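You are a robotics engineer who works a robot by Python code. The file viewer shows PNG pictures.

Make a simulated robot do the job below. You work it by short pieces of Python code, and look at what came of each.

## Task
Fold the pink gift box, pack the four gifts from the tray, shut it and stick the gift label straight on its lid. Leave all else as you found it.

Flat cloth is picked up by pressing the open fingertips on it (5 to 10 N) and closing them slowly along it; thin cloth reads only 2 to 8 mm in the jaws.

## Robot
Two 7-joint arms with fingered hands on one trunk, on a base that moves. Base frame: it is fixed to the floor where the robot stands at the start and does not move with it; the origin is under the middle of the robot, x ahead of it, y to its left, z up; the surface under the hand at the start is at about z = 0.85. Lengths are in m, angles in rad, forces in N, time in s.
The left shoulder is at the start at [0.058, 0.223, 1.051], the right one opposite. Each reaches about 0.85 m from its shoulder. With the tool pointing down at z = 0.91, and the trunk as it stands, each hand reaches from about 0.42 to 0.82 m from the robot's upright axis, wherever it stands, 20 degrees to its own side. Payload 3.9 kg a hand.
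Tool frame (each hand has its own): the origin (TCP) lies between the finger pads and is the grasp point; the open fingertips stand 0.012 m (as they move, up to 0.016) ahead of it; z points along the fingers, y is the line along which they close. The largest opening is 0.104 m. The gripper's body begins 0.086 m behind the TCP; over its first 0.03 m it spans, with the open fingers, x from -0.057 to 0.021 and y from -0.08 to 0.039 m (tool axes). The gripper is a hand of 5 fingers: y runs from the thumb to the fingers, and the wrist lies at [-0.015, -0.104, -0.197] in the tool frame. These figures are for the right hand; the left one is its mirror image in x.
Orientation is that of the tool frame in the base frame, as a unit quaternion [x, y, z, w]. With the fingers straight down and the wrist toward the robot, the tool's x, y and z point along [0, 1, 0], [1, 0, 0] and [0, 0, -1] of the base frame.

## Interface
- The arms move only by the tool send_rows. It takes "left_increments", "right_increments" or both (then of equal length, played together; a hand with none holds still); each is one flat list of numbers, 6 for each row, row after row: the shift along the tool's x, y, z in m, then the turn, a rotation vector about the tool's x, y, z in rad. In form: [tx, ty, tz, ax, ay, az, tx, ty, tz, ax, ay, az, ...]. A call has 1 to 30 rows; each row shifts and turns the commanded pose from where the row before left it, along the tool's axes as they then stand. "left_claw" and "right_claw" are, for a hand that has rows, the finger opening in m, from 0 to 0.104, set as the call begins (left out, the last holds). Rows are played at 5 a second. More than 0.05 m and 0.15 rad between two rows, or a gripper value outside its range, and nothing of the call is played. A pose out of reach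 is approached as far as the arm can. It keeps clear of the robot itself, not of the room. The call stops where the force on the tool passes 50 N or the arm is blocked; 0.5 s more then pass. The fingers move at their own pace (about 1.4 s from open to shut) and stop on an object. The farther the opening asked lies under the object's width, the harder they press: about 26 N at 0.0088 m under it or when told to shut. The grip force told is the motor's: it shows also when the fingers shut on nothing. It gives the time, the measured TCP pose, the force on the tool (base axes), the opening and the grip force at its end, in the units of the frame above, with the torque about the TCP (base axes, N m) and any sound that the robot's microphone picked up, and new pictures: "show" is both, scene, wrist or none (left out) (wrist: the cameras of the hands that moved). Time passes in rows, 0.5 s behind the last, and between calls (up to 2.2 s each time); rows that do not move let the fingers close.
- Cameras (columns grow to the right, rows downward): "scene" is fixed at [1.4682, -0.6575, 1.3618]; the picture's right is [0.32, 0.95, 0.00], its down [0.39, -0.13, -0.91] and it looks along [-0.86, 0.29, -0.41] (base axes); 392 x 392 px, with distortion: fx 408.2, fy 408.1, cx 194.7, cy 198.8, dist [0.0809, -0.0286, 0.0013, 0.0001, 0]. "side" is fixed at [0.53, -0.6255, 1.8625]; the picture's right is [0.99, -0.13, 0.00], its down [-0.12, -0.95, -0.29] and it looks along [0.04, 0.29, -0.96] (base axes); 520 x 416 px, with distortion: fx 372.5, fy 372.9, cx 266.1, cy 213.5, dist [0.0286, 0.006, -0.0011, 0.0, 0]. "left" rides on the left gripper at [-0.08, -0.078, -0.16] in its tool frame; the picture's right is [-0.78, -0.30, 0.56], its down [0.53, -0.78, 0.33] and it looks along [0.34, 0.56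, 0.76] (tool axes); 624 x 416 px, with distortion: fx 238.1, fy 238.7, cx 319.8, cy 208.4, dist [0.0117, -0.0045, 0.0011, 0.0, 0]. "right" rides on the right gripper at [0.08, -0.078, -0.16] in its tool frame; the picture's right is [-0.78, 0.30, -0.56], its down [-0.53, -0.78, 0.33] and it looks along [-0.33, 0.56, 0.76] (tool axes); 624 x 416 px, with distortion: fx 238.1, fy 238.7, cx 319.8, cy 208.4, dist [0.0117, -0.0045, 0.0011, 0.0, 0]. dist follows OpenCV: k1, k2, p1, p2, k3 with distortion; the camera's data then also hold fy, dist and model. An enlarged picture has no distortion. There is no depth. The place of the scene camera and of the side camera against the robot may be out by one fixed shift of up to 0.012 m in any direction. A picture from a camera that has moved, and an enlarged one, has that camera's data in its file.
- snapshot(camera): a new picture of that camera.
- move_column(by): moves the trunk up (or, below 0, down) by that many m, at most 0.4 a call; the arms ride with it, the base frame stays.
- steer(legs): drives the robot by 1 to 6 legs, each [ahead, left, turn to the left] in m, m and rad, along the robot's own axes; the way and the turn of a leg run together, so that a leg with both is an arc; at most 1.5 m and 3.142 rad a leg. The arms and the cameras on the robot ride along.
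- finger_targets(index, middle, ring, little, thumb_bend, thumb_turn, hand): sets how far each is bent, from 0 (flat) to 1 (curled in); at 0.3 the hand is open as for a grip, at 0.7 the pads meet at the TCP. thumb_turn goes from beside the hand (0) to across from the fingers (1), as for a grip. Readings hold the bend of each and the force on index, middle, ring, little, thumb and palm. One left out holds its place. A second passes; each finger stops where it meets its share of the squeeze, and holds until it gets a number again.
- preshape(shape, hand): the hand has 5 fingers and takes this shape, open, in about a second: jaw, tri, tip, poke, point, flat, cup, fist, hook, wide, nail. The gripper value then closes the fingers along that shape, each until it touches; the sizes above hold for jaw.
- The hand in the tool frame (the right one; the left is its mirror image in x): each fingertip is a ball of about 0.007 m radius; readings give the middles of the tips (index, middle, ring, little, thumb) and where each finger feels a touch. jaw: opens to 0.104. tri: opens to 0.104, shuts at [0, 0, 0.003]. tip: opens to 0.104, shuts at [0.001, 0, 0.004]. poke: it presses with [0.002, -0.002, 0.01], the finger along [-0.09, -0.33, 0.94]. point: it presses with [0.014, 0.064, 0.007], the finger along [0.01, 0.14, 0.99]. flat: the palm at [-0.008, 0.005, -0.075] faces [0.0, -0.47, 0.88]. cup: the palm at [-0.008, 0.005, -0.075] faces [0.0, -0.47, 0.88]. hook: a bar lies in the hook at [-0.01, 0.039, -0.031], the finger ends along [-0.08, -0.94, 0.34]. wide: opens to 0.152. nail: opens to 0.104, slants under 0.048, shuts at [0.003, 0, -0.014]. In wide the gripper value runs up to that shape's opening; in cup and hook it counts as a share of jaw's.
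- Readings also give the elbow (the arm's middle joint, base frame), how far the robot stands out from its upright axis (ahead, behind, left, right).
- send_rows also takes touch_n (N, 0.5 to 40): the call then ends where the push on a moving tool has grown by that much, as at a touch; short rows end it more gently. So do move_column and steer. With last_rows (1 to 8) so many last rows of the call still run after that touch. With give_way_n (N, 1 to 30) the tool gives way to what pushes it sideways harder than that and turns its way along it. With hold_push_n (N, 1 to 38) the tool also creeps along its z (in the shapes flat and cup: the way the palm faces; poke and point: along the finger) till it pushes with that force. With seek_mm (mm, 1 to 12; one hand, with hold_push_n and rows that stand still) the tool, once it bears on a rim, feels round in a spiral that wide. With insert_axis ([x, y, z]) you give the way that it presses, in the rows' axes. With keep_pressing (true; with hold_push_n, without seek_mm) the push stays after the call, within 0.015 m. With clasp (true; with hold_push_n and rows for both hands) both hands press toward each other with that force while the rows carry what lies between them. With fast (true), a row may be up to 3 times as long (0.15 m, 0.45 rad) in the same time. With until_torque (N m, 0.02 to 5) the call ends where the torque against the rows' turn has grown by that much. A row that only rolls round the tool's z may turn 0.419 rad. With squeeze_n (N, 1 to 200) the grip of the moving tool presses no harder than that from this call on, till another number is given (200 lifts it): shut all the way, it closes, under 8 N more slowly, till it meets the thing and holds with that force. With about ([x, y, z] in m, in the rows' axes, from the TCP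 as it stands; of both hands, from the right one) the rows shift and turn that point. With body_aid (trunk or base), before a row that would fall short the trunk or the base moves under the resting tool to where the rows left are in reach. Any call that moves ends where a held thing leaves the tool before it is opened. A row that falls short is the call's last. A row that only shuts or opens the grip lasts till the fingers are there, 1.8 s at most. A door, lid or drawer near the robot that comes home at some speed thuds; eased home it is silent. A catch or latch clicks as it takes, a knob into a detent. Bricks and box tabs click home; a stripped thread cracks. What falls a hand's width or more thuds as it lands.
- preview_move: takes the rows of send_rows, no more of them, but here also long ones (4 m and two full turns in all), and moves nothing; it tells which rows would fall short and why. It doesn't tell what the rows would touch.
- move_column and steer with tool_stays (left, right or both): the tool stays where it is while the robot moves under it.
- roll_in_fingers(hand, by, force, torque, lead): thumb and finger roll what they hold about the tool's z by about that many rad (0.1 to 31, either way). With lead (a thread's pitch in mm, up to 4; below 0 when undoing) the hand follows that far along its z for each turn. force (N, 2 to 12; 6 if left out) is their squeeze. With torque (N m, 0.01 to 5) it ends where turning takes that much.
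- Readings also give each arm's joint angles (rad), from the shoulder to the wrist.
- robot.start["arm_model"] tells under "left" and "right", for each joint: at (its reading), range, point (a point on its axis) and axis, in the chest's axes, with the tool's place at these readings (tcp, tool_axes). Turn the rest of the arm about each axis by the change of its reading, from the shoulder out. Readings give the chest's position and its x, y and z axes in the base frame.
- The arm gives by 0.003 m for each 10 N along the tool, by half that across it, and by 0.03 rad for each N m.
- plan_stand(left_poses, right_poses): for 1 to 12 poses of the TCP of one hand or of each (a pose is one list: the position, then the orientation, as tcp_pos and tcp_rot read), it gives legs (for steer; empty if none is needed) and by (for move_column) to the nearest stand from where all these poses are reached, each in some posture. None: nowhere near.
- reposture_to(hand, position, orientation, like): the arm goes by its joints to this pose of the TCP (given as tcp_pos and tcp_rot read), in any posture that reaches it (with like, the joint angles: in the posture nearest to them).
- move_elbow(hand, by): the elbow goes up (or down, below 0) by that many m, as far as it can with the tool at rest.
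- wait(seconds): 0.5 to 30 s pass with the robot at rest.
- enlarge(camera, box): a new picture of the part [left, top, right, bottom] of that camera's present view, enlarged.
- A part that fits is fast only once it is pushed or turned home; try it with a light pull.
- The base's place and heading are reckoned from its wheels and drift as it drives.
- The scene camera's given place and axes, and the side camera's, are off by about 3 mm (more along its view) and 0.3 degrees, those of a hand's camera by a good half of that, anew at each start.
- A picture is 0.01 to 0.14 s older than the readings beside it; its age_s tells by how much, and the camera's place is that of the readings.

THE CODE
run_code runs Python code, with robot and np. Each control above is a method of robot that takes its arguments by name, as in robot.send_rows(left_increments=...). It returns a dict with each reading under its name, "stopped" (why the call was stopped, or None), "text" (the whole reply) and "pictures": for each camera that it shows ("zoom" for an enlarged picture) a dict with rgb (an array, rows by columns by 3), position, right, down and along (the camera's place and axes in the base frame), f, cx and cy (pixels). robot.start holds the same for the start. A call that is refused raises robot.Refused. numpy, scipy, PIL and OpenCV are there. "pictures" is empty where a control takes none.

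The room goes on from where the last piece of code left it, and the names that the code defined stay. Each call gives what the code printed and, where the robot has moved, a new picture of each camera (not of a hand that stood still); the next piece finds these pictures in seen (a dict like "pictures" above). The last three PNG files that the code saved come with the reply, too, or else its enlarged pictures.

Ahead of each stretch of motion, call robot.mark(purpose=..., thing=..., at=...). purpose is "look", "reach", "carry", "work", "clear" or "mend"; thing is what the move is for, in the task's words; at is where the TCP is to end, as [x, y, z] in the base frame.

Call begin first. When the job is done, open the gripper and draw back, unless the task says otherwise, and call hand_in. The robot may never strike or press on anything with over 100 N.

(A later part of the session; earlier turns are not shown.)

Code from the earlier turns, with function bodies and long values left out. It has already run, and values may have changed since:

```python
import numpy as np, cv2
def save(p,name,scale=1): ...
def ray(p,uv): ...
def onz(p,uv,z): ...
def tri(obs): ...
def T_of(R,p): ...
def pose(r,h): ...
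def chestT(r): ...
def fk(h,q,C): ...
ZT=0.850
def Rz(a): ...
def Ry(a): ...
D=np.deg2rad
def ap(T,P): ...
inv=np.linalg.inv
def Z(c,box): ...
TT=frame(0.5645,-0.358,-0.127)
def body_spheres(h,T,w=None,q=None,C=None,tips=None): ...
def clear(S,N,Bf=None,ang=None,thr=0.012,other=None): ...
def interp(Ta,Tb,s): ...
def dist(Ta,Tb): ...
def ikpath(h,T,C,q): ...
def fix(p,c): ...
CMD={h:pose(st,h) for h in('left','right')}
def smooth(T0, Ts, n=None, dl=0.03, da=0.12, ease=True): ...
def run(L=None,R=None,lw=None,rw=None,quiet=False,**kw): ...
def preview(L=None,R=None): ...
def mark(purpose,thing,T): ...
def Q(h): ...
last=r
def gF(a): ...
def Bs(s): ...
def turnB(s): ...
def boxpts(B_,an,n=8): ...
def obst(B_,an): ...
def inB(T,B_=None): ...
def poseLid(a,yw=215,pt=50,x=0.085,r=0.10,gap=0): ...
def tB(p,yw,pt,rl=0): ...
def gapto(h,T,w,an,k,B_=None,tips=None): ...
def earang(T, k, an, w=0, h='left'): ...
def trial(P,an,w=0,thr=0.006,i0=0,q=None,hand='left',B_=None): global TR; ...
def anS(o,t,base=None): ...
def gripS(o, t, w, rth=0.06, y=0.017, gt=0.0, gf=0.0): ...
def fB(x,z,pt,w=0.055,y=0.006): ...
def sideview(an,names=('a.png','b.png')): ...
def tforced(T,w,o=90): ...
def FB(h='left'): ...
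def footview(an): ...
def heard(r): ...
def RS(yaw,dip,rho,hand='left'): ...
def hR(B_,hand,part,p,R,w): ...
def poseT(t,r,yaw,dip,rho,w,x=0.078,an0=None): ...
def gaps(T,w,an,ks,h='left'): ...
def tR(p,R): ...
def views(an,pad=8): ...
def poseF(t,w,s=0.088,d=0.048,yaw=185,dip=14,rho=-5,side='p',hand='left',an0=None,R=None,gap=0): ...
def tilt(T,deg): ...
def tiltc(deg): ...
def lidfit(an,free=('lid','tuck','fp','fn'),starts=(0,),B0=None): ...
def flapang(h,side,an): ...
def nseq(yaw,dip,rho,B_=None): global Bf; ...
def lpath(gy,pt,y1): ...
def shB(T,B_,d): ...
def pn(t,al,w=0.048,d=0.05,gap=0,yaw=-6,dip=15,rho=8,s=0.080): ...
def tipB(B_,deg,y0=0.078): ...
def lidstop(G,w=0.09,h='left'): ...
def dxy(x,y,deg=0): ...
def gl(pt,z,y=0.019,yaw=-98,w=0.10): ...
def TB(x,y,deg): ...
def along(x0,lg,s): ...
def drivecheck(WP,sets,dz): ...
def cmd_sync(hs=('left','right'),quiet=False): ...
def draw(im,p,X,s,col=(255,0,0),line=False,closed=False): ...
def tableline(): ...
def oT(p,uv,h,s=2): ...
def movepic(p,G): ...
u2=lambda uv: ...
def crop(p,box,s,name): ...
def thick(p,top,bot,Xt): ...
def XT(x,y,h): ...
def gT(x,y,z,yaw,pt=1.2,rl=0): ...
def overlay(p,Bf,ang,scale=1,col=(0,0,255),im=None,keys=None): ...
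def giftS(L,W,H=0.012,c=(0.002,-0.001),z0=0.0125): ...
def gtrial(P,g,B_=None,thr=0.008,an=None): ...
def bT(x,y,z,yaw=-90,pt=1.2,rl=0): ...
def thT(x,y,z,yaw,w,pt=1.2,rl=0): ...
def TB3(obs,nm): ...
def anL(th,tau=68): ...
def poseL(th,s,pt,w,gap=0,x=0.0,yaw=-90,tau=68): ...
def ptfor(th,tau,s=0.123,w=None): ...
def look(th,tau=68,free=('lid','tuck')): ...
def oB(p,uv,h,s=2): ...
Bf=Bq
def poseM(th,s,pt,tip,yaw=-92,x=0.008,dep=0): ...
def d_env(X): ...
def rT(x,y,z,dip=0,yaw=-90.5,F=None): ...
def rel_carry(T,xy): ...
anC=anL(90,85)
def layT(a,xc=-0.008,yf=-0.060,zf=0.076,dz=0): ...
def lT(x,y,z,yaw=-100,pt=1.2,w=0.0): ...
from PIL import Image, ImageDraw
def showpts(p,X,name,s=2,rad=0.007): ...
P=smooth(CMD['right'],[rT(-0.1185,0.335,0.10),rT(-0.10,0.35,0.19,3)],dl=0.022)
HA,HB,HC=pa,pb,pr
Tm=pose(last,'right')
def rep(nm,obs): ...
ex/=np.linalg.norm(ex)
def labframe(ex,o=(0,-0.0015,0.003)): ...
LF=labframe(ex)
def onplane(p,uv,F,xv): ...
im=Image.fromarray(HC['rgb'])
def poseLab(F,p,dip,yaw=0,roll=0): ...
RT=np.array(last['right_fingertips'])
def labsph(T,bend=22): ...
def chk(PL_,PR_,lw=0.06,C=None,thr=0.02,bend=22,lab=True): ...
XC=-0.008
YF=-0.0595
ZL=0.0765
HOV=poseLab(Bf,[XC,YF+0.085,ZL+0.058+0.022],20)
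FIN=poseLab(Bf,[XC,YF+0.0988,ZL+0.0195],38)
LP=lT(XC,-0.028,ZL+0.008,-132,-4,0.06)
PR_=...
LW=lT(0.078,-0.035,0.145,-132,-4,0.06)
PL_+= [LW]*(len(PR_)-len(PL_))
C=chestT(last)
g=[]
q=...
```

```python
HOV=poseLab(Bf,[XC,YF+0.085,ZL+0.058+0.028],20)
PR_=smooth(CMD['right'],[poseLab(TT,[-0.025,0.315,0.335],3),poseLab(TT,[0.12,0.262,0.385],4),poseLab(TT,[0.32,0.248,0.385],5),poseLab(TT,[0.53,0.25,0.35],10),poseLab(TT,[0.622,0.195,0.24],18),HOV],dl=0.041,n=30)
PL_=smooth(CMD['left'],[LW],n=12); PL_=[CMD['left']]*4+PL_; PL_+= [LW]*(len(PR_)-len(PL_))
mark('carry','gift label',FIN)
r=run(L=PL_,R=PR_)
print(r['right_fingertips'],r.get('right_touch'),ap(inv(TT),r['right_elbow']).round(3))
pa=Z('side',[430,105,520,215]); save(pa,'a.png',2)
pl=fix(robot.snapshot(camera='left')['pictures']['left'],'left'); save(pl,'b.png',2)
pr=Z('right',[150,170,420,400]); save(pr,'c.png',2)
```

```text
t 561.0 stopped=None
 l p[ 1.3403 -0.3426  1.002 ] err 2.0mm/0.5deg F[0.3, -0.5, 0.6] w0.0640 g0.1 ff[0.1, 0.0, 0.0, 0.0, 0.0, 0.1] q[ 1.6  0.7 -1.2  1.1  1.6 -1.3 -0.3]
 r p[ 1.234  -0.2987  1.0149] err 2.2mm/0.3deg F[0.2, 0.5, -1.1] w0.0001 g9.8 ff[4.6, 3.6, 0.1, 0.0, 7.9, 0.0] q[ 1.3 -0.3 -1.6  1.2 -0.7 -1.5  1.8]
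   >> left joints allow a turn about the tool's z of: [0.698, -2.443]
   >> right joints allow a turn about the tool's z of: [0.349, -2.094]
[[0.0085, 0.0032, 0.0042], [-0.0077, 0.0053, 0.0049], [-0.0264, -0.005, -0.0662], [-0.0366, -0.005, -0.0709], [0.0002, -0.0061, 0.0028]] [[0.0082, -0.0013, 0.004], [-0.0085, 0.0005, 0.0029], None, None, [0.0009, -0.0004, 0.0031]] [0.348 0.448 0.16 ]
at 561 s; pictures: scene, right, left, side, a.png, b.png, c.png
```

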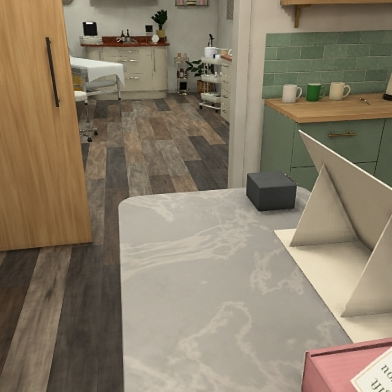

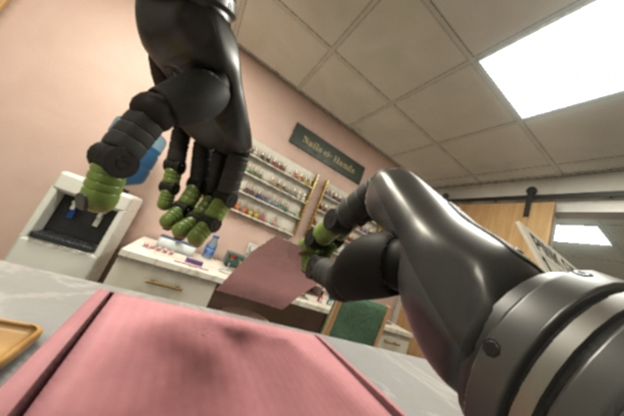

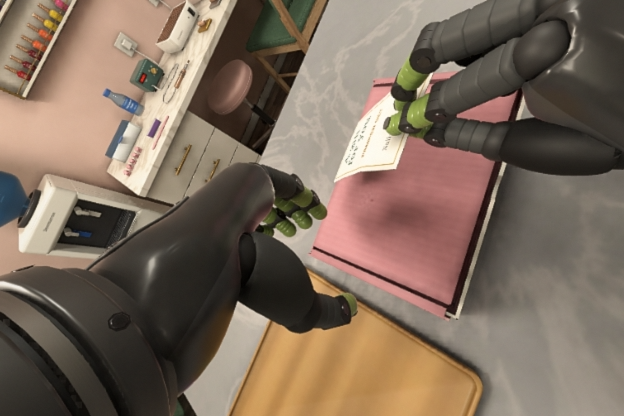

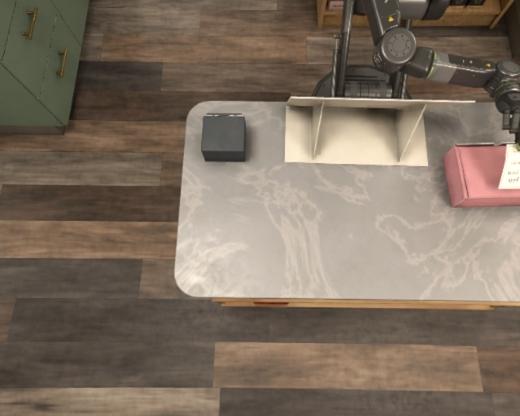

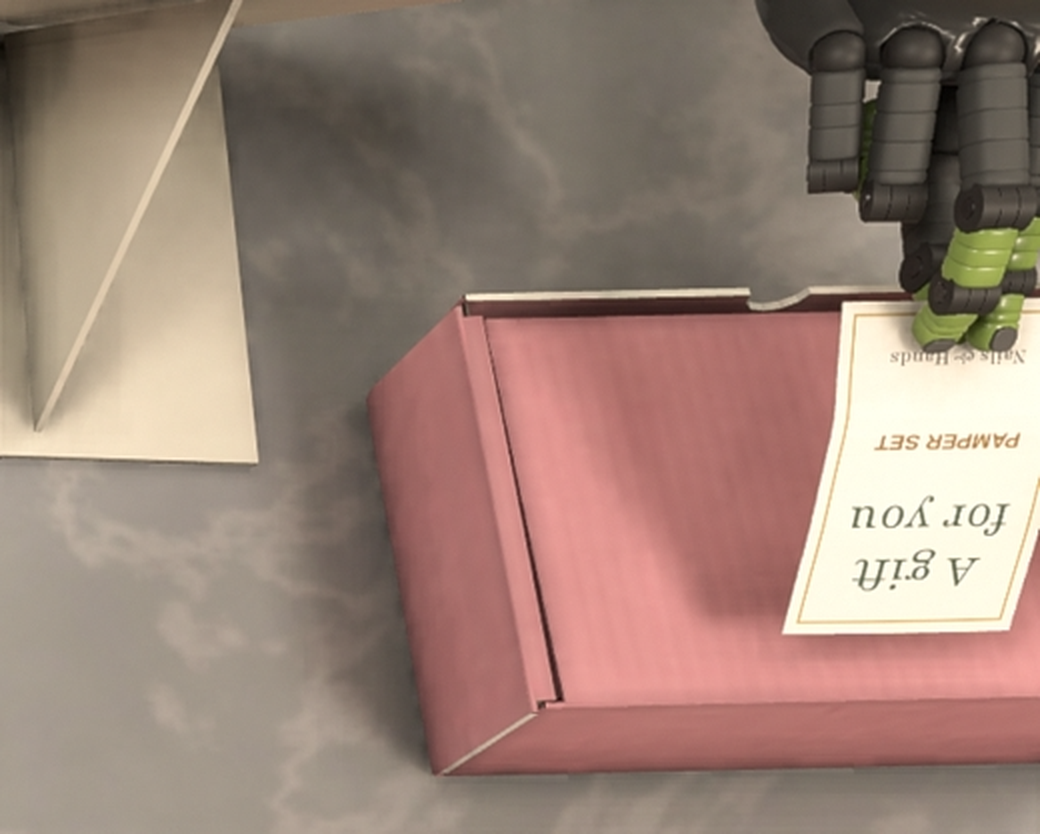

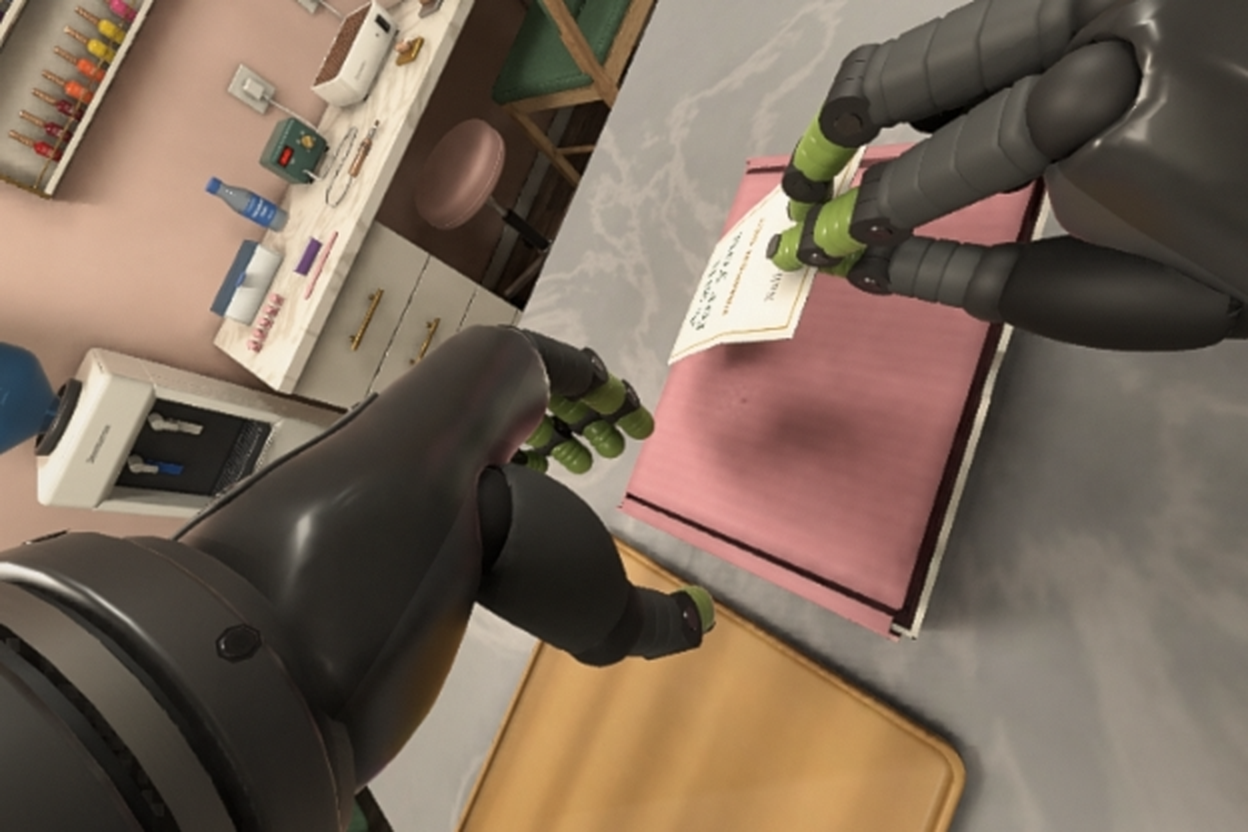

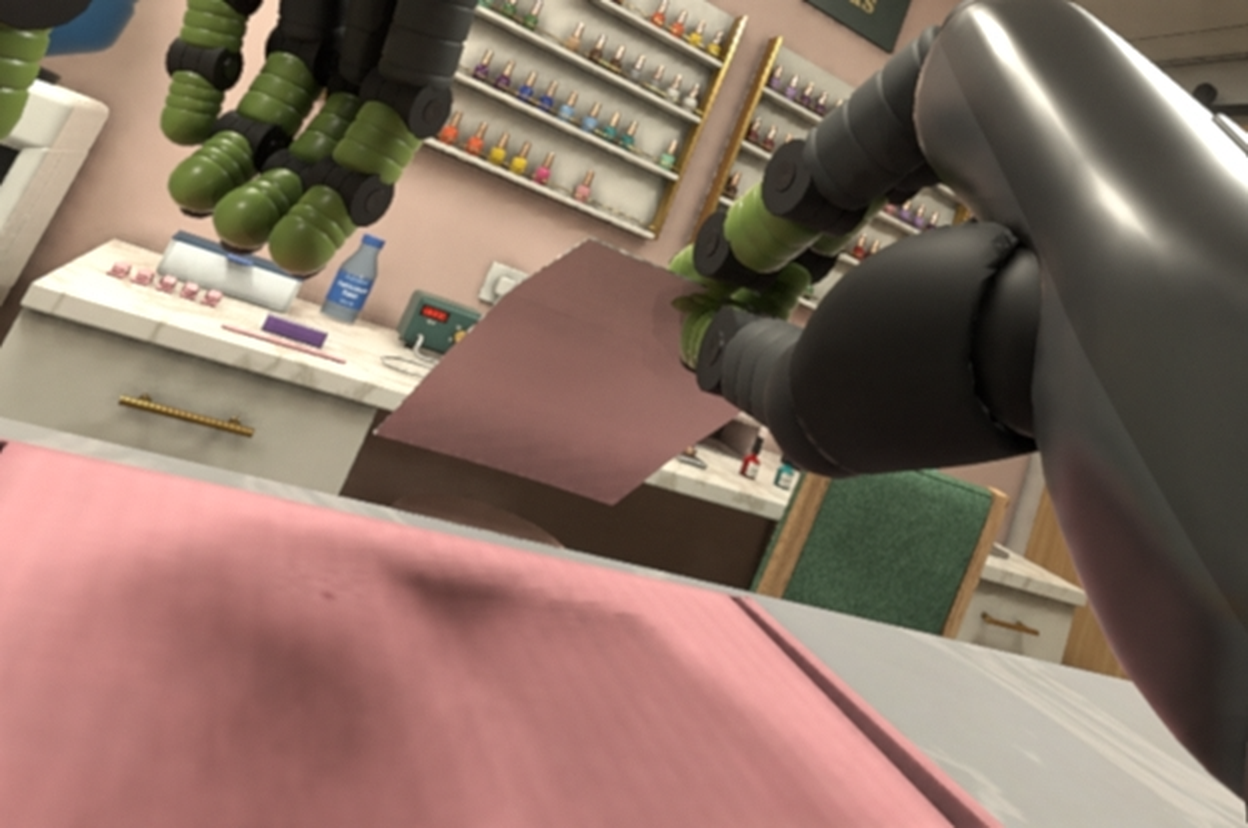

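```python
SA,SC,SL0=pa,pr,pl
SL=Z('left',[295,65,535,330]); save(SL,'a.png',2)
SB=Z('scene',[295,315,392,392]); save(SB,'b.png',2)
Tm=pose(last,'right')
def repB(nm,obs):
    X,res=tri([(p,u2(uv)) for p,uv in obs]); print(nm,'B',ap(inv(Bf),X).round(4),'lab',ap(inv(Tm@LF),X).round(4),res); return X
repB('far -x side+right',[(SA,(782,633)),(SC,(611,504))]); repB('far +x side+right',[(SA,(1010,629.5)),(SC,(375,431))])
repB('far +x side+left',[(SA,(1010,629.5)),(SL0,(668,365))]); repB('far +x right+left',[(SC,(375,431)),(SL0,(668,365))]); repB('near +x right+left',[(SC,(588,239)),(SL0,(792,339))])
repB('lid back -x side+right',[(SA,(564,704)),(SC,(732,597))]); repB('lid back -x side+left',[(SA,(564,704)),(SL0,(750,172))]); repB('lid back +x right+left',[(SC,(8,442)),(SL0,(629,493))])
oBz=lambda p,uv,h: ap(inv(Bf),onz(p,u2(uv),ZT+h))[:,:2].round(4)
print('side lid back',oBz(SA,[(564,704),(1040,695)],0.0775),'front',oBz(SA,[(486,319),(840,312)],0.074))
print('left lid',oBz(SL0,[(750,172),(629,493)],0.0775),oBz(SL0,[(900,608)],0.074))
print('right lid',oBz(SC,[(732,597),(8,442)],0.0775))
```

```text
far -x side+right B [-0.044  -0.0613  0.0958] lab [-0.0355 -0.0335  0.1025] [0.0009 0.0009]
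far +x side+right B [ 0.0321 -0.063   0.0988] lab [ 0.0406 -0.0302  0.1027] [0.0012 0.0012]
far +x side+left B [ 0.0309 -0.0619  0.0992] lab [ 0.0393 -0.0301  0.1015] [0.0026 0.0026]
far +x right+left B [ 0.0304 -0.06    0.0988] lab [ 0.0389 -0.0311  0.0999] [0.0013 0.0013]
near +x right+left B [0.0297 0.0324 0.165 ] lab [ 0.0377 -0.0008 -0.0096] [0.0013 0.0013]
lid back -x side+right B [-0.1106 -0.0769  0.072 ] lab [-0.102  -0.0503  0.1256] [0.0018 0.0018]
lid back -x side+left B [-0.1131 -0.0751  0.0743] lab [-0.1045 -0.0488  0.1233] [0.0044 0.0044]
lid back +x right+left B [ 0.1067 -0.0716  0.0727] lab [ 0.1152 -0.0517  0.1194] [0.0004 0.0004]
side lid back [[-0.1122 -0.0797]
 [ 0.0546 -0.0799]] front [[-0.1121  0.0705]
 [ 0.0179  0.0706]]
left lid [[-0.1128 -0.0691]
 [ 0.1059 -0.0683]] [[0.1043 0.0801]]
right lid [[-0.0982 -0.0575]
 [ 0.1061 -0.0568]]
at 561 s; pictures: a.png, b.png
```

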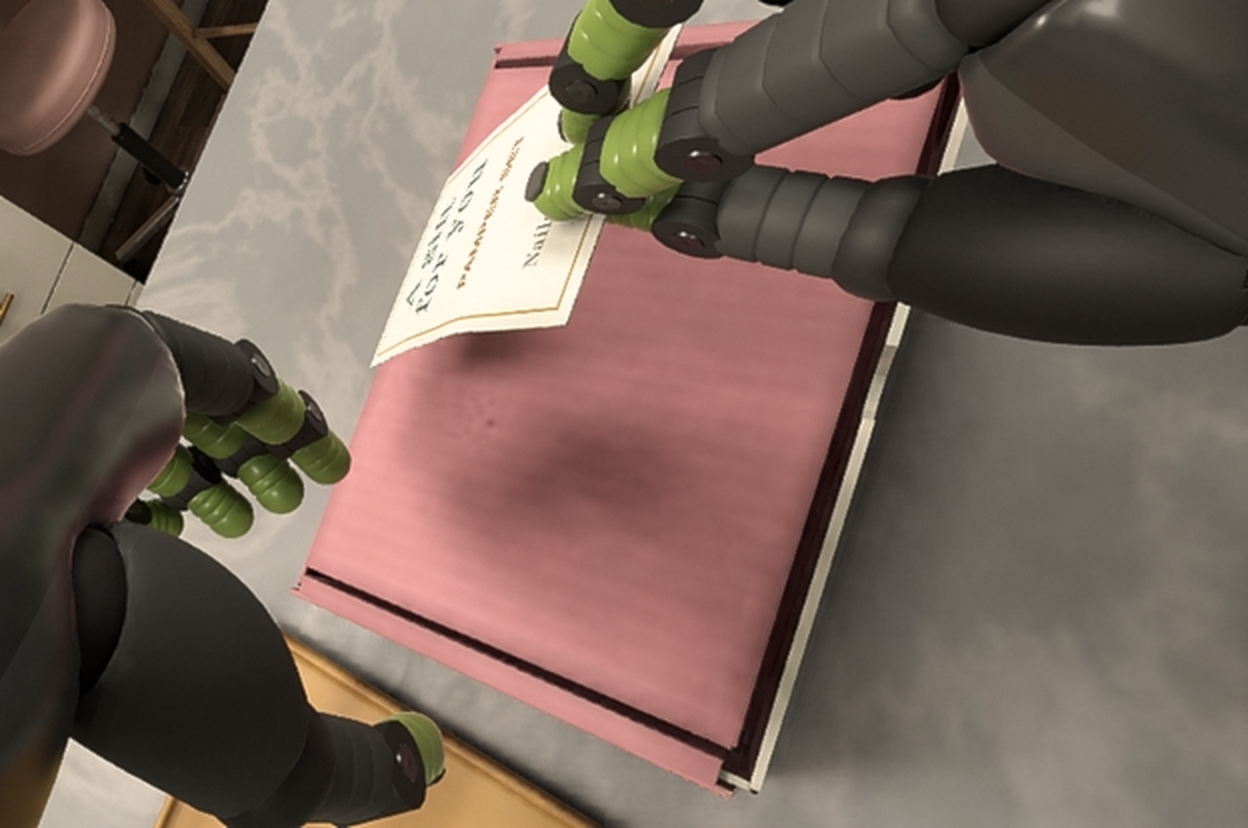

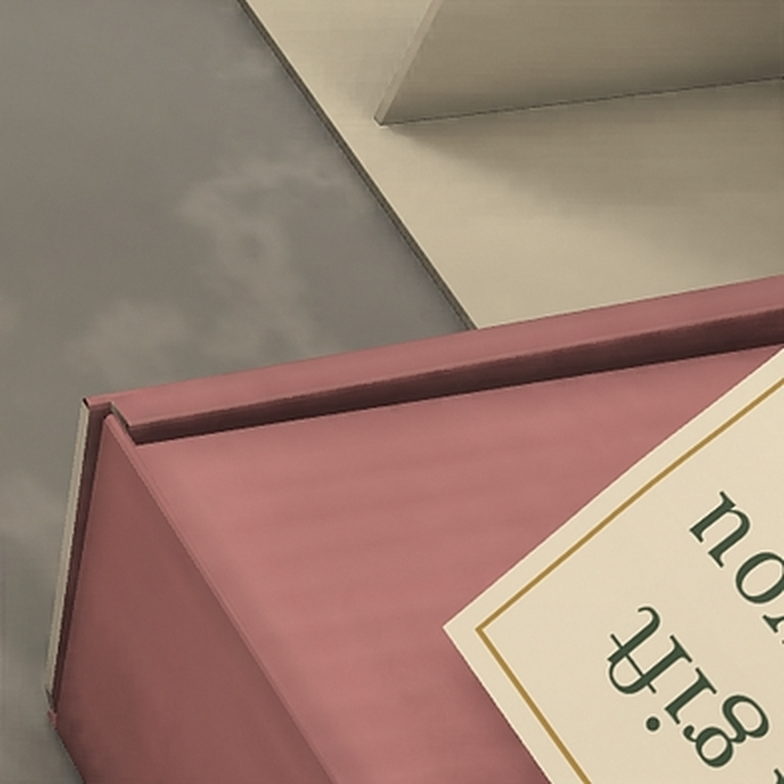

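```python
def linedir(obs):
    N=[]
    for p,a,b in obs:
        n=np.cross(ray(p,u2(a))[0],ray(p,u2(b))[0]); N.append(n/np.linalg.norm(n))
    N=np.array(N); d=np.linalg.svd(N)[2][-1]; dB=Bf[:3,:3].T@d; s=np.sign(dB[np.abs(dB).argmax()]); dB*=s
    return dB,np.rad2deg(N@d).round(2)
far=[(SA,(782,633),(1010,629.5)),(SB,(443,627),(556,784)),(SC,(375,431),(611,504)),(SL,(371,366),(445,187))]
bak=[(SA,(564,704),(1040,695)),(SB,(134,445),(336,784)),(SC,(732,597),(8,442)),(SL,(305,568),(495,68))]
for nm,o in(('far',far),('back',bak),('far sc+side+right',far[:3]),('back sc+side+right',bak[:3])):
    d,res=linedir(o); print(nm,'yaw %.2f'%np.rad2deg(np.arctan2(d[1],d[0])),'rise %.2f'%np.rad2deg(np.arcsin(d[2])),res)
repB('far -x side+scene',[(SA,(782,633)),(SB,(443,627))]); repB('lid back -x side+scene',[(SA,(564,704)),(SB,(134,445))])
repB('far -x right+scene',[(SC,(611,504)),(SB,(443,627))]); repB('lid back -x right+scene',[(SC,(732,597)),(SB,(134,445))])
repB('far +x right+left',[(SC,(375,431)),(SL,(371,366))]); repB('lid back +x right+left',[(SC,(8,442)),(SL,(305,570))]); repB('near +x right+left',[(SC,(588,239)),(SL,(566,325))])
repB('near -x side+left',[(SA,(842,301)),(SL,(683,20))])
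print(ap(inv(Bf),(Tm@LF)[:3,3]).round(4),ap(inv(Bf),(CMD['right']@LF)[:3,3]).round(4))
```

```text
far yaw -0.57 rise 2.08 [-0.43  0.31  0.11 -0.22]
back yaw -0.41 rise -0.46 [ 0.48 -0.6  -0.24 -0.17]
far sc+side+right yaw -0.74 rise 2.24 [-0.33  0.35 -0.08]
back sc+side+right yaw -0.52 rise -0.34 [ 0.55 -0.56 -0.1 ]
far -x side+scene B [-0.0462 -0.0632  0.1007] lab [-0.0377 -0.0282  0.1027] [0.0002 0.0002]
lid back -x side+scene B [-0.1115 -0.0788  0.0765] lab [-0.1029 -0.0454  0.1259] [0.0006 0.0006]
far -x right+scene B [-0.0469 -0.0617  0.0966] lab [-0.0384 -0.0326  0.1027] [0.0021 0.0021]
lid back -x right+scene B [-0.1136 -0.0766  0.0723] lab [-0.1051 -0.0502  0.1253] [0.0014 0.0014]
far +x right+left B [ 0.0302 -0.0604  0.0988] lab [ 0.0387 -0.0311  0.1003] [0.0014 0.0014]
lid back +x right+left B [ 0.1076 -0.0739  0.072 ] lab [ 0.1162 -0.0516  0.1218] [0.0005 0.0005]
near +x right+left B [0.0296 0.0324 0.165 ] lab [ 0.0376 -0.0008 -0.0096] [0.0014 0.0014]
near -x side+left B [-0.0468  0.032   0.1648] lab [-0.0388 -0.0008 -0.0088] [0.0028 0.0028]
[-0.008   0.0233  0.1625] [-0.008   0.0255  0.1625]
at 561 s; pictures: none, as the robot has not moved
```

```python
def arc(beta,dip,dz=0,roll=1.3):
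    ph=D(dip+1); return poseLab(Bf,[XC+0.001,-0.057+0.0785*np.cos(D(beta))+0.028*np.cos(ph),0.0735+0.0785*np.sin(D(beta))+0.028*np.sin(ph)+dz],dip,0,roll)
PR_=[arc(42.8,20,0.018,0.5),arc(42.8,20,0.009,1.0),arc(42.8,20,0.002)]+[arc(b,d) for b,d in[(39,21.5),(34,23.5),(28,26),(22,28.5),(16,31),(11,33.5),(7,35.5),(4,37),(2,38)]]
LP0=lT(XC+0.012,-0.027,0.108,-130,-4,0.064)
PL_=[CMD['left']]*5+smooth(CMD['left'],[LP0],n=7)
for T in PR_: print(ap(inv(Bf),(T@LF)[:3,3]).round(4),end=' ')
print(); chk(PL_,PR_,thr=0.012,lab=False); r_=preview(L=PL_,R=PR_)
print('roll sign check',(inv(Bf)@PR_[-1]@LF)[:3,0].round(3),(inv(Bf)@CMD['right']@LF)[:3,0].round(3))
```

```text
[-0.007   0.0267  0.1549] [-0.007   0.0267  0.1459] [-0.007   0.0267  0.1389] [-0.007   0.0299  0.1336] [-0.007   0.0336  0.129 ] [-0.007   0.0373  0.1231] [-0.007   0.0402  0.1167] [-0.007   0.0422  0.11  ] [-0.007   0.0431  0.1043] [-0.007   0.0434  0.0997] [-0.007   0.0434  0.0962] [-0.007   0.0432  0.0939] 
9 L [] R ['thumbTip-lid 10'] lab [] err 0 0
10 L [] R ['thumbTip-lid 7'] lab [] err 0 0
11 L ['thumb-other:index 36'] R ['thumbTip-lid 4'] lab [] err 0 0
ql [ 1.54  0.69 -1.25  1.27  1.46 -1.22 -0.09] qr [ 1.   -0.28 -1.28  1.24 -0.71 -1.44  1.48] elbows [0.89 0.45 0.26] [0.36 0.48 0.1 ]
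every row is in reach
roll sign check [ 1.     0.    -0.023] [1. 0. 0.]
at 561 s; pictures: scene, side
```

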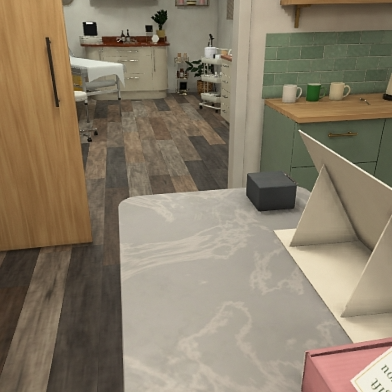

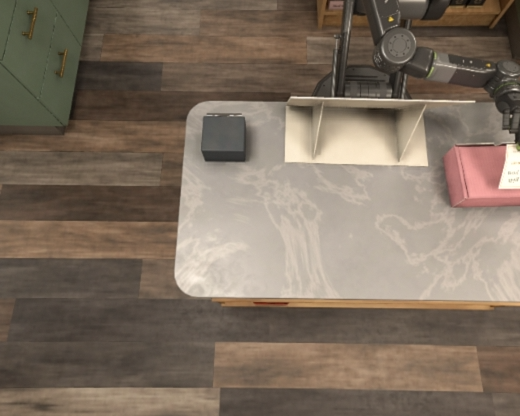

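```python
mark('carry','gift label',PR_[-1])
r=run(L=PL_,R=PR_)
print(r['right_fingertips'],r.get('right_touch'),ap(inv(TT),r['right_elbow']).round(3),ap(inv(Bf),(pose(r,'right')@LF)[:3,3]).round(4))
pa=Z('side',[440,125,520,215]); save(pa,'a.png',2)
pl=Z('left',[250,60,520,330]); save(pl,'b.png',2)
pr=Z('right',[150,150,420,380]); save(pr,'c.png',2)
```

```text
t 563.9 stopped=None
 l p[ 1.2676 -0.3232  0.9635] err 1.1mm/0.4deg F[-0.8, -0.1, -0.3] w0.0640 g0.0 ff[0.1, 0.0, 0.1, 0.0, 0.0, 0.0] q[ 1.6  0.7 -1.3  1.3  1.5 -1.2 -0.1]
 r p[ 1.238  -0.2802  0.9461] err 1.4mm/0.2deg F[-1.0, -0.4, 0.8] w0.0001 g10.0 ff[6.3, 3.0, 0.1, 0.0, 9.1, 0.0] q[ 1.2 -0.3 -1.5  1.2 -0.5 -1.5  1.6]
   >> left joints allow a turn about the tool's z of: [0.873, -2.443]
   >> right joints allow a turn about the tool's z of: [0.175, -1.92]
[[0.0094, 0.0015, 0.004], [-0.0077, 0.0053, 0.0049], [-0.0264, -0.005, -0.0662], [-0.0366, -0.005, -0.0709], [-0.0009, -0.0069, 0.0033]] [[0.0082, -0.0024, 0.0039], [-0.0095, 0.0013, 0.0027], None, None, [0.001, -0.0022, 0.0024]] [0.347 0.459 0.141] [-0.0059  0.0429  0.0931]
at 564 s; pictures: scene, right, left, side, a.png, b.png, c.png
```

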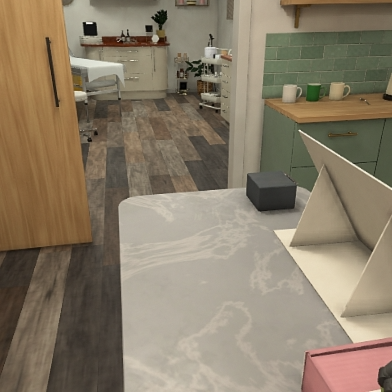

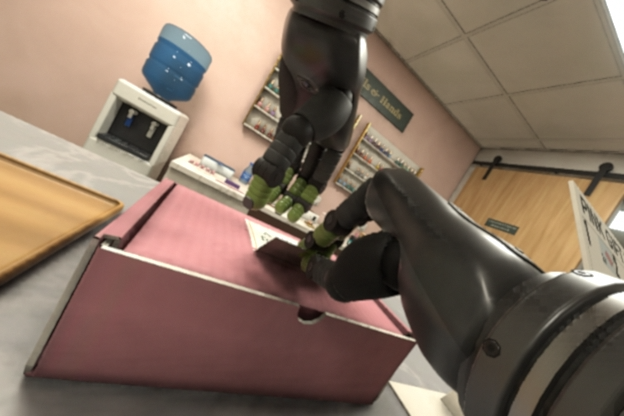

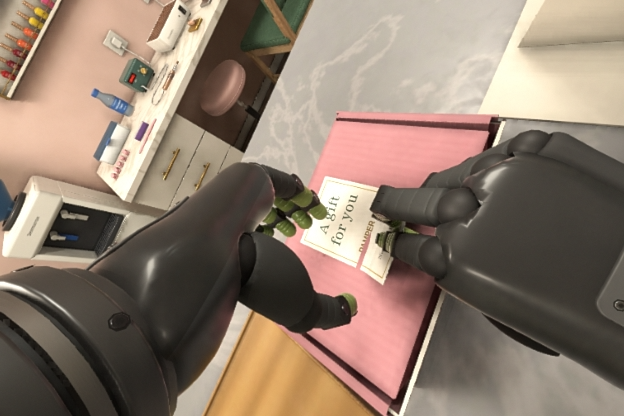

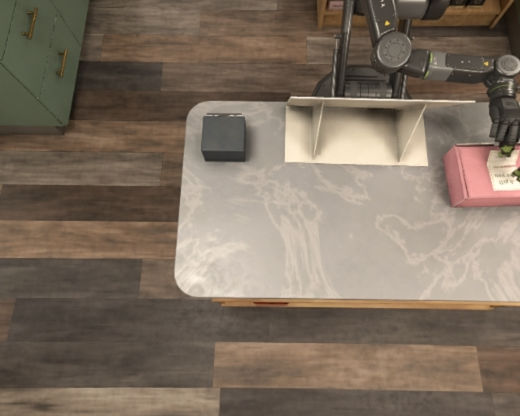

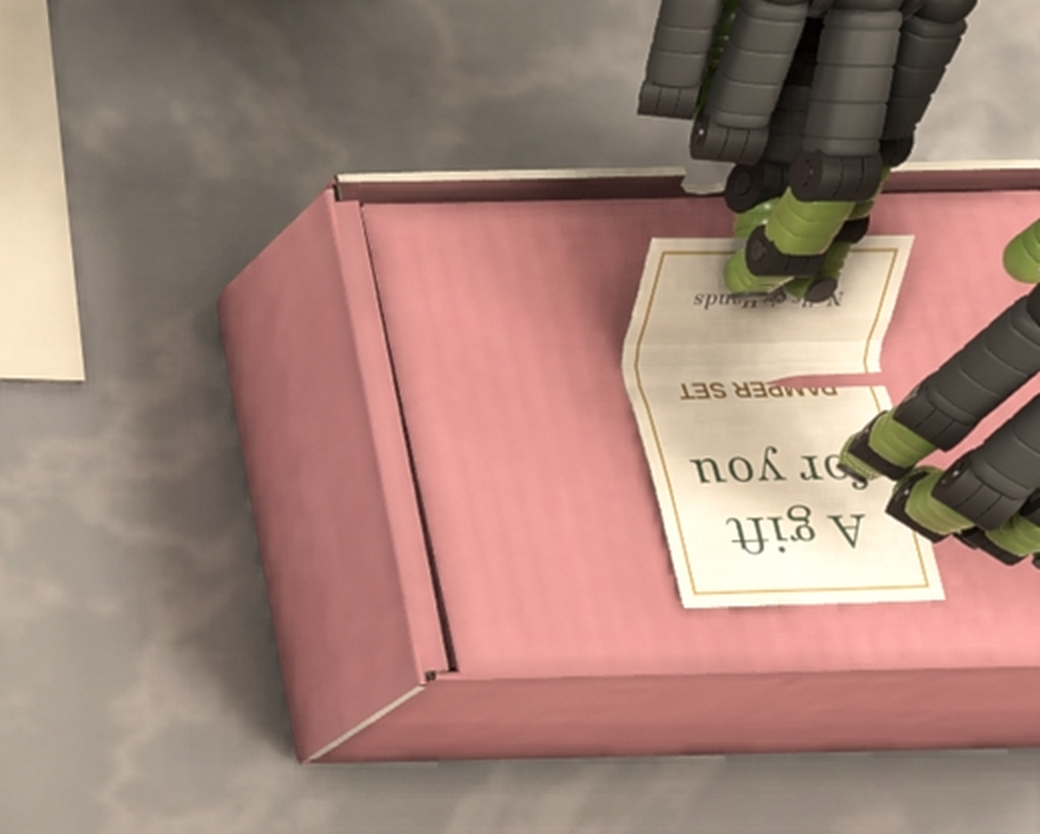

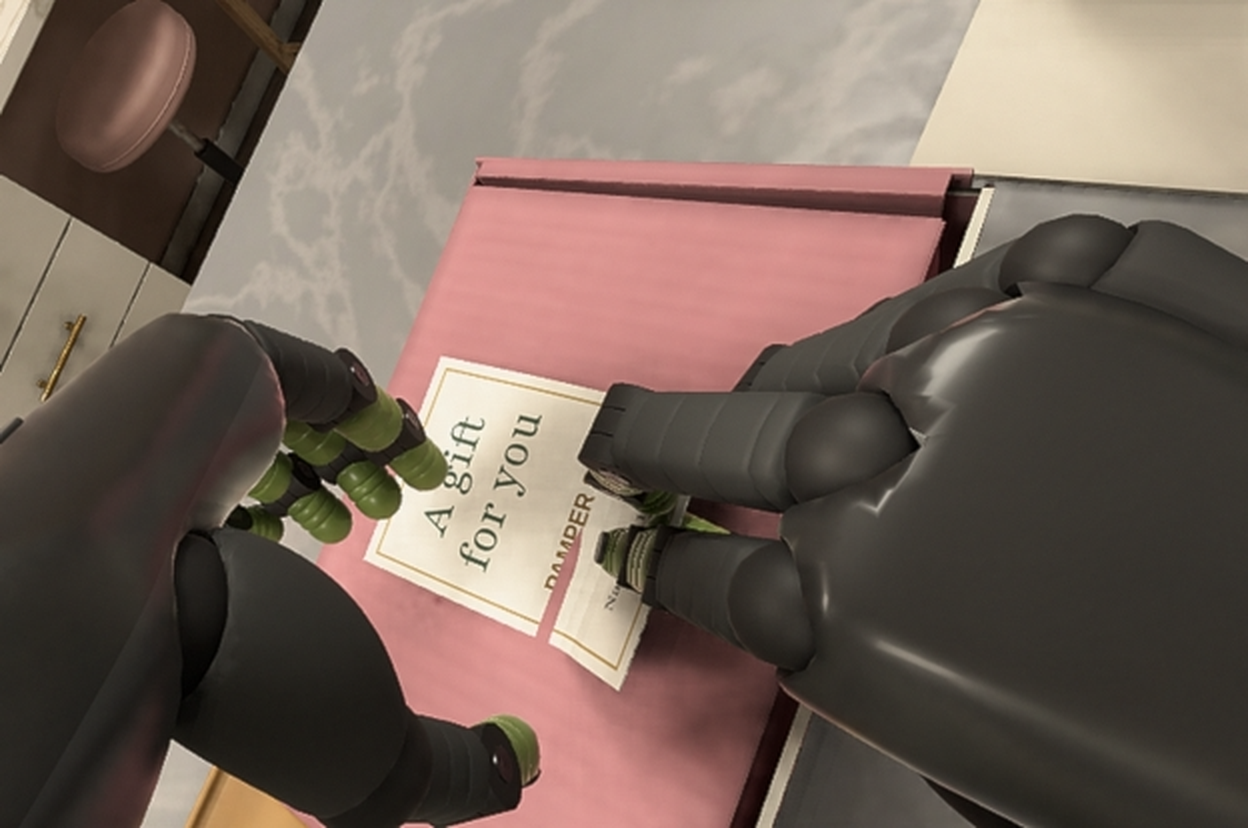

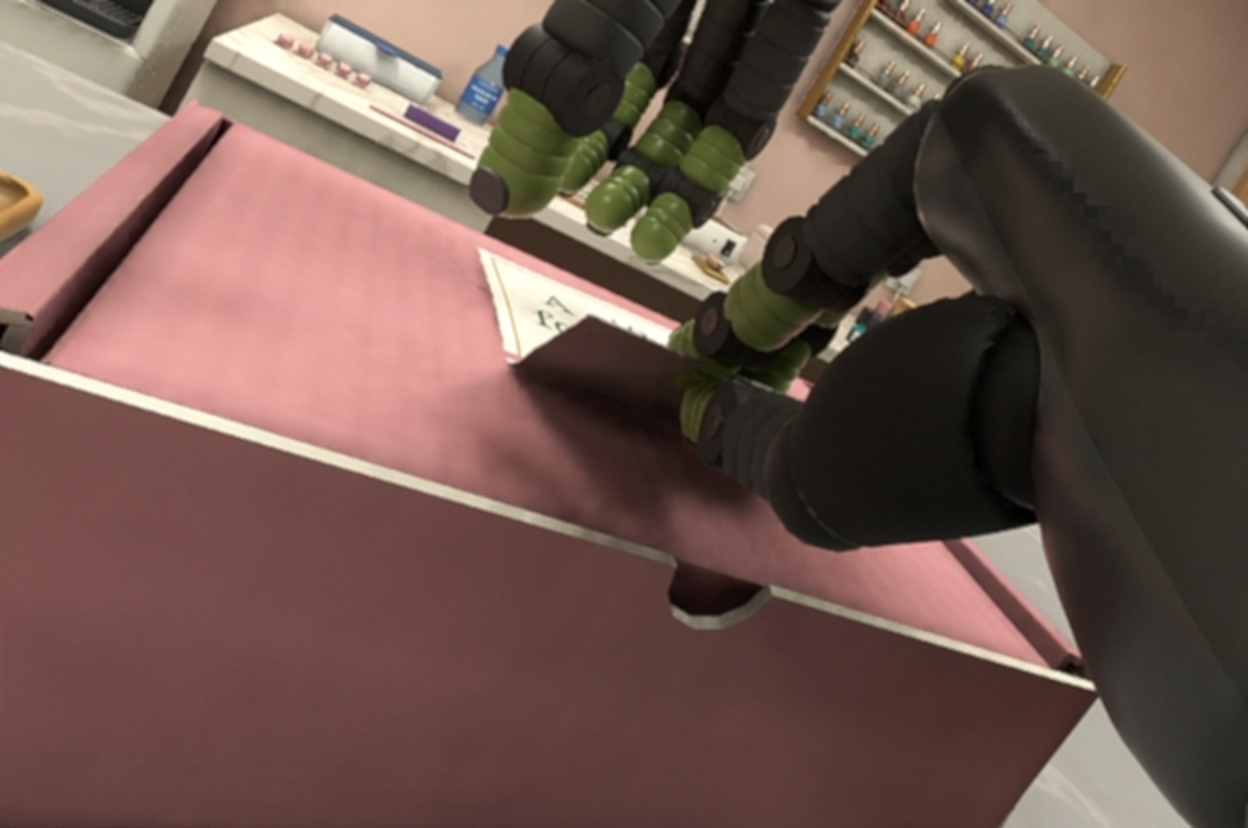

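```python
e1=oBz(pa,[(684,607),(944,599)],0.0775); e0=oBz(pa,[(458,674),(1040,664)],0.0775)
ang=lambda e: np.rad2deg(np.arctan2(*(e[1]-e[0])[::-1]))
print('side',e1,e0,ang(e1)-ang(e0))
e1=oBz(pl,[(441,357),(365,559)],0.074); e0=oBz(pl,[(476,186),(318,562)],0.074); print('left',e1,e0,ang(e1)-ang(e0))
assert abs(ang(e1)-ang(e0))<2.5
LP1=lT(-0.004,-0.026,0.090,-128,-4,0.064); LP2=lT(-0.004,-0.026,0.068,-128,-4,0.064)
chk([LP1,lT(-0.004,-0.026,0.076,-128,-4,0.064)],[CMD['right']]*2,lw=0.064,thr=0.006,lab=False)
mark('work','gift label',lT(-0.004,-0.026,0.078,-128,-4,0.064))
P=[interp(CMD['left'],LP1,0.6),LP1]+[interp(LP1,LP2,s) for s in np.arange(1,8)/7]
r=run(L=P,touch_n=4.5); cmd_sync(('left',))
print(r.get('left_touch'),ap(inv(Bf),ap(pose(last,'left'),np.array(last['left_fingertips']))).round(4))
pa=Z('side',[440,125,520,215]); save(pa,'a.png',2)
pl=Z('left',[250,60,520,330]); save(pl,'b.png',2)
pr=Z('right',[150,150,420,380]); save(pr,'c.png',2)
```

```text
side [[-0.0437 -0.0605]
 [ 0.0315 -0.0596]] [[-0.1122 -0.0794]
 [ 0.0546 -0.0799]] 0.8574374526753527
left [[-0.0435 -0.0586]
 [ 0.0337 -0.0558]] [[-0.1117 -0.0744]
 [ 0.0422 -0.0756]] 2.5239164291781964
Traceback (most recent call last):
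  File "code339", line 5, in <module>
    assert abs(ang(e1)-ang(e0))<2.5
           ^^^^^^^^^^^^^^^^^^^^^^^^
AssertionError
at 564 s; pictures: none, as the robot has not moved
```

```python
qa=Z('side',[478,160,520,205]); qb=Z('scene',[300,335,392,392]); ql_=Z('left',[280,150,390,280])
save(qa,'a.png',2); save(qb,'b.png',2); save(ql_,'c.png',2)
```

```text
at 564 s; pictures: a.png, b.png, c.png
```

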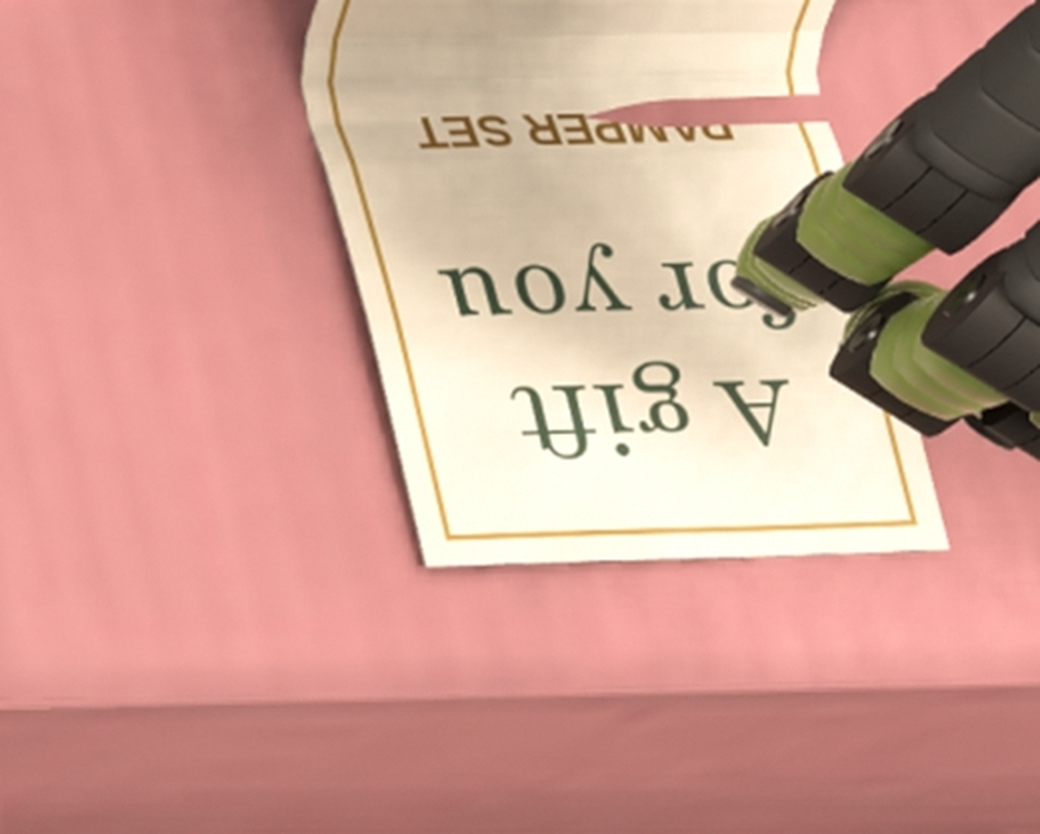

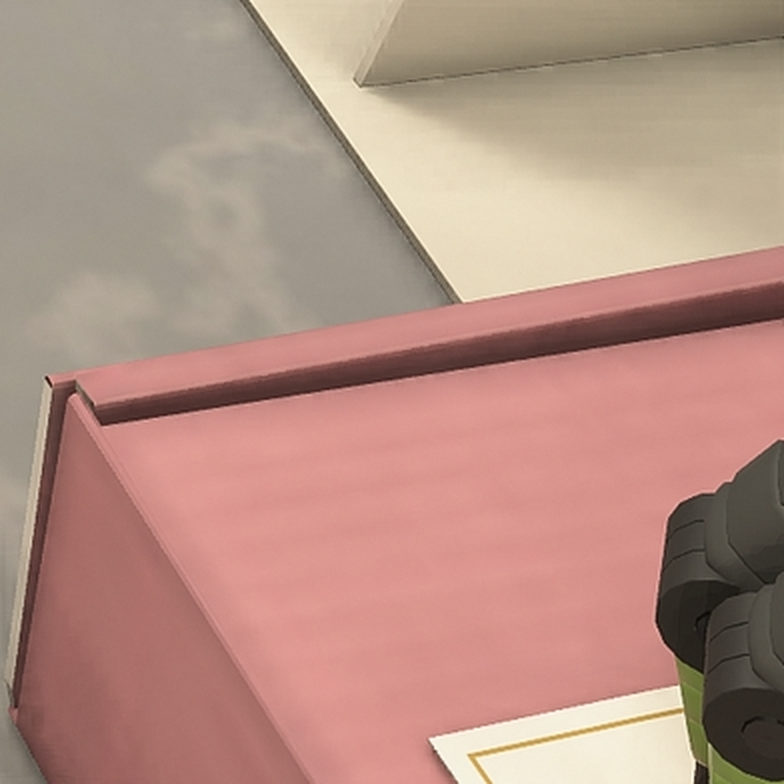

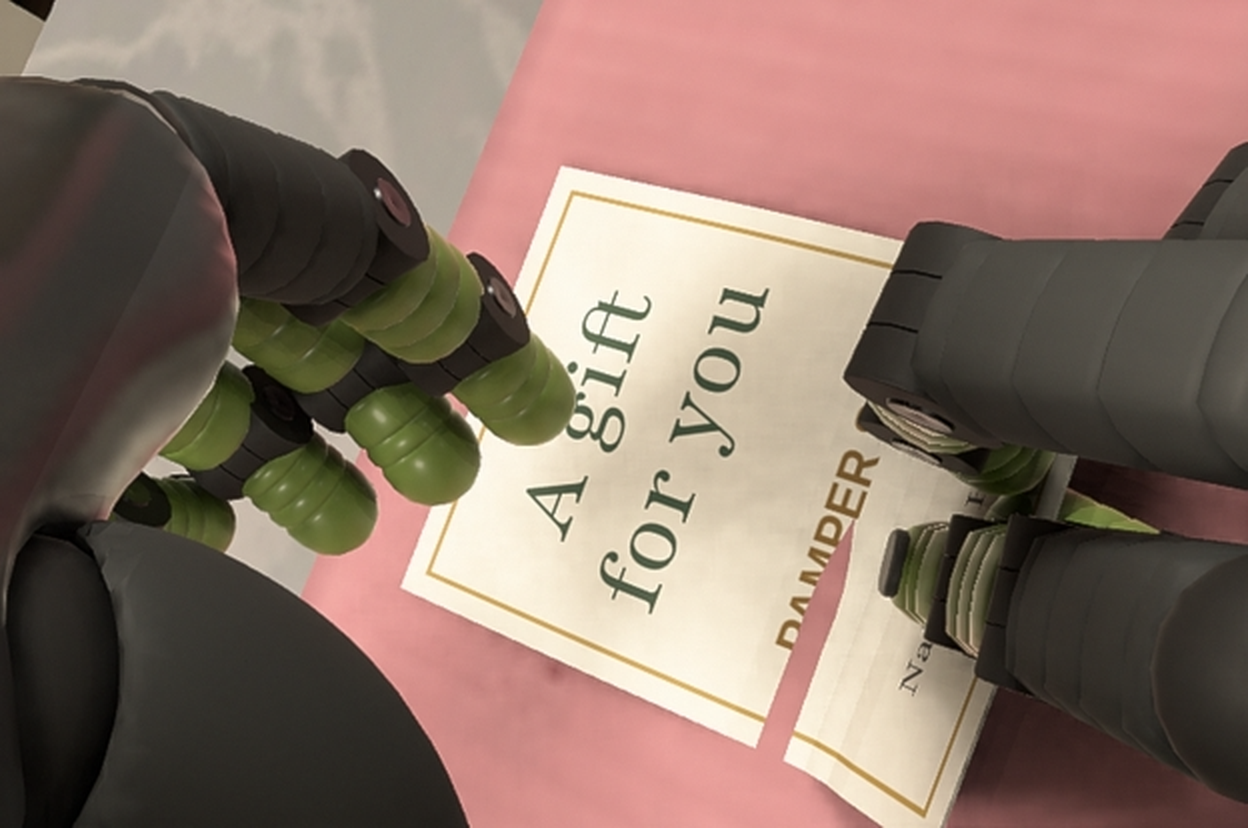

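```python
far=[(qa,(424,568),(948,549)),(ql_,(562,167),(401,588))]; bak=[(qa,(0,709),(1040,688)),(ql_,(542,0),(302,596))]
for nm,o in(('far',far),('back',bak)):
    d,res=linedir(o); print(nm,'yaw %.2f'%np.rad2deg(np.arctan2(d[1],d[0])),'rise %.2f'%np.rad2deg(np.arcsin(d[2])),res)
sid=[(qa,(424,568),(326,170)),(ql_,(562,167),(900,239)),(qb,(429,739),(676,686))]
lsd=[(pa,(458,674),(362,206)),(pl,(476,186),(945,220)),(qb,(103,426),(784,320))]
for nm,o in(('label side',sid),('lid side',lsd)):
    d,res=linedir(o); print(nm,'yaw %.2f'%np.rad2deg(np.arctan2(-d[0],d[1])),'rise %.2f'%np.rad2deg(np.arcsin(d[2])),res)
for nm,(p,a,b) in zip(('side','left','scene'),sid): print(nm,'label',ang(oBz(p,[a,b],0.076))-90,end='  ')
for nm,(p,a,b) in zip(('side','left','scene'),lsd): print(nm,'lid',ang(oBz(p,[a,b],0.076))-90,end='  ')
```

```text
far yaw 1.21 rise -0.62 [0. 0.]
back yaw 0.22 rise -0.59 [ 0. -0.]
label side yaw 1.32 rise -0.88 [ 0.01 -0.02  0.02]
lid side yaw -0.04 rise -1.56 [ 0.01 -0.07  0.06]
side label 1.9368003862210514  left label 1.0708244547869583  scene label 0.6953029964703461  side lid 0.8522070275301843  left lid -0.8749671233171767  scene lid -1.5380850441328278
at 564 s; pictures: none, as the robot has not moved
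```

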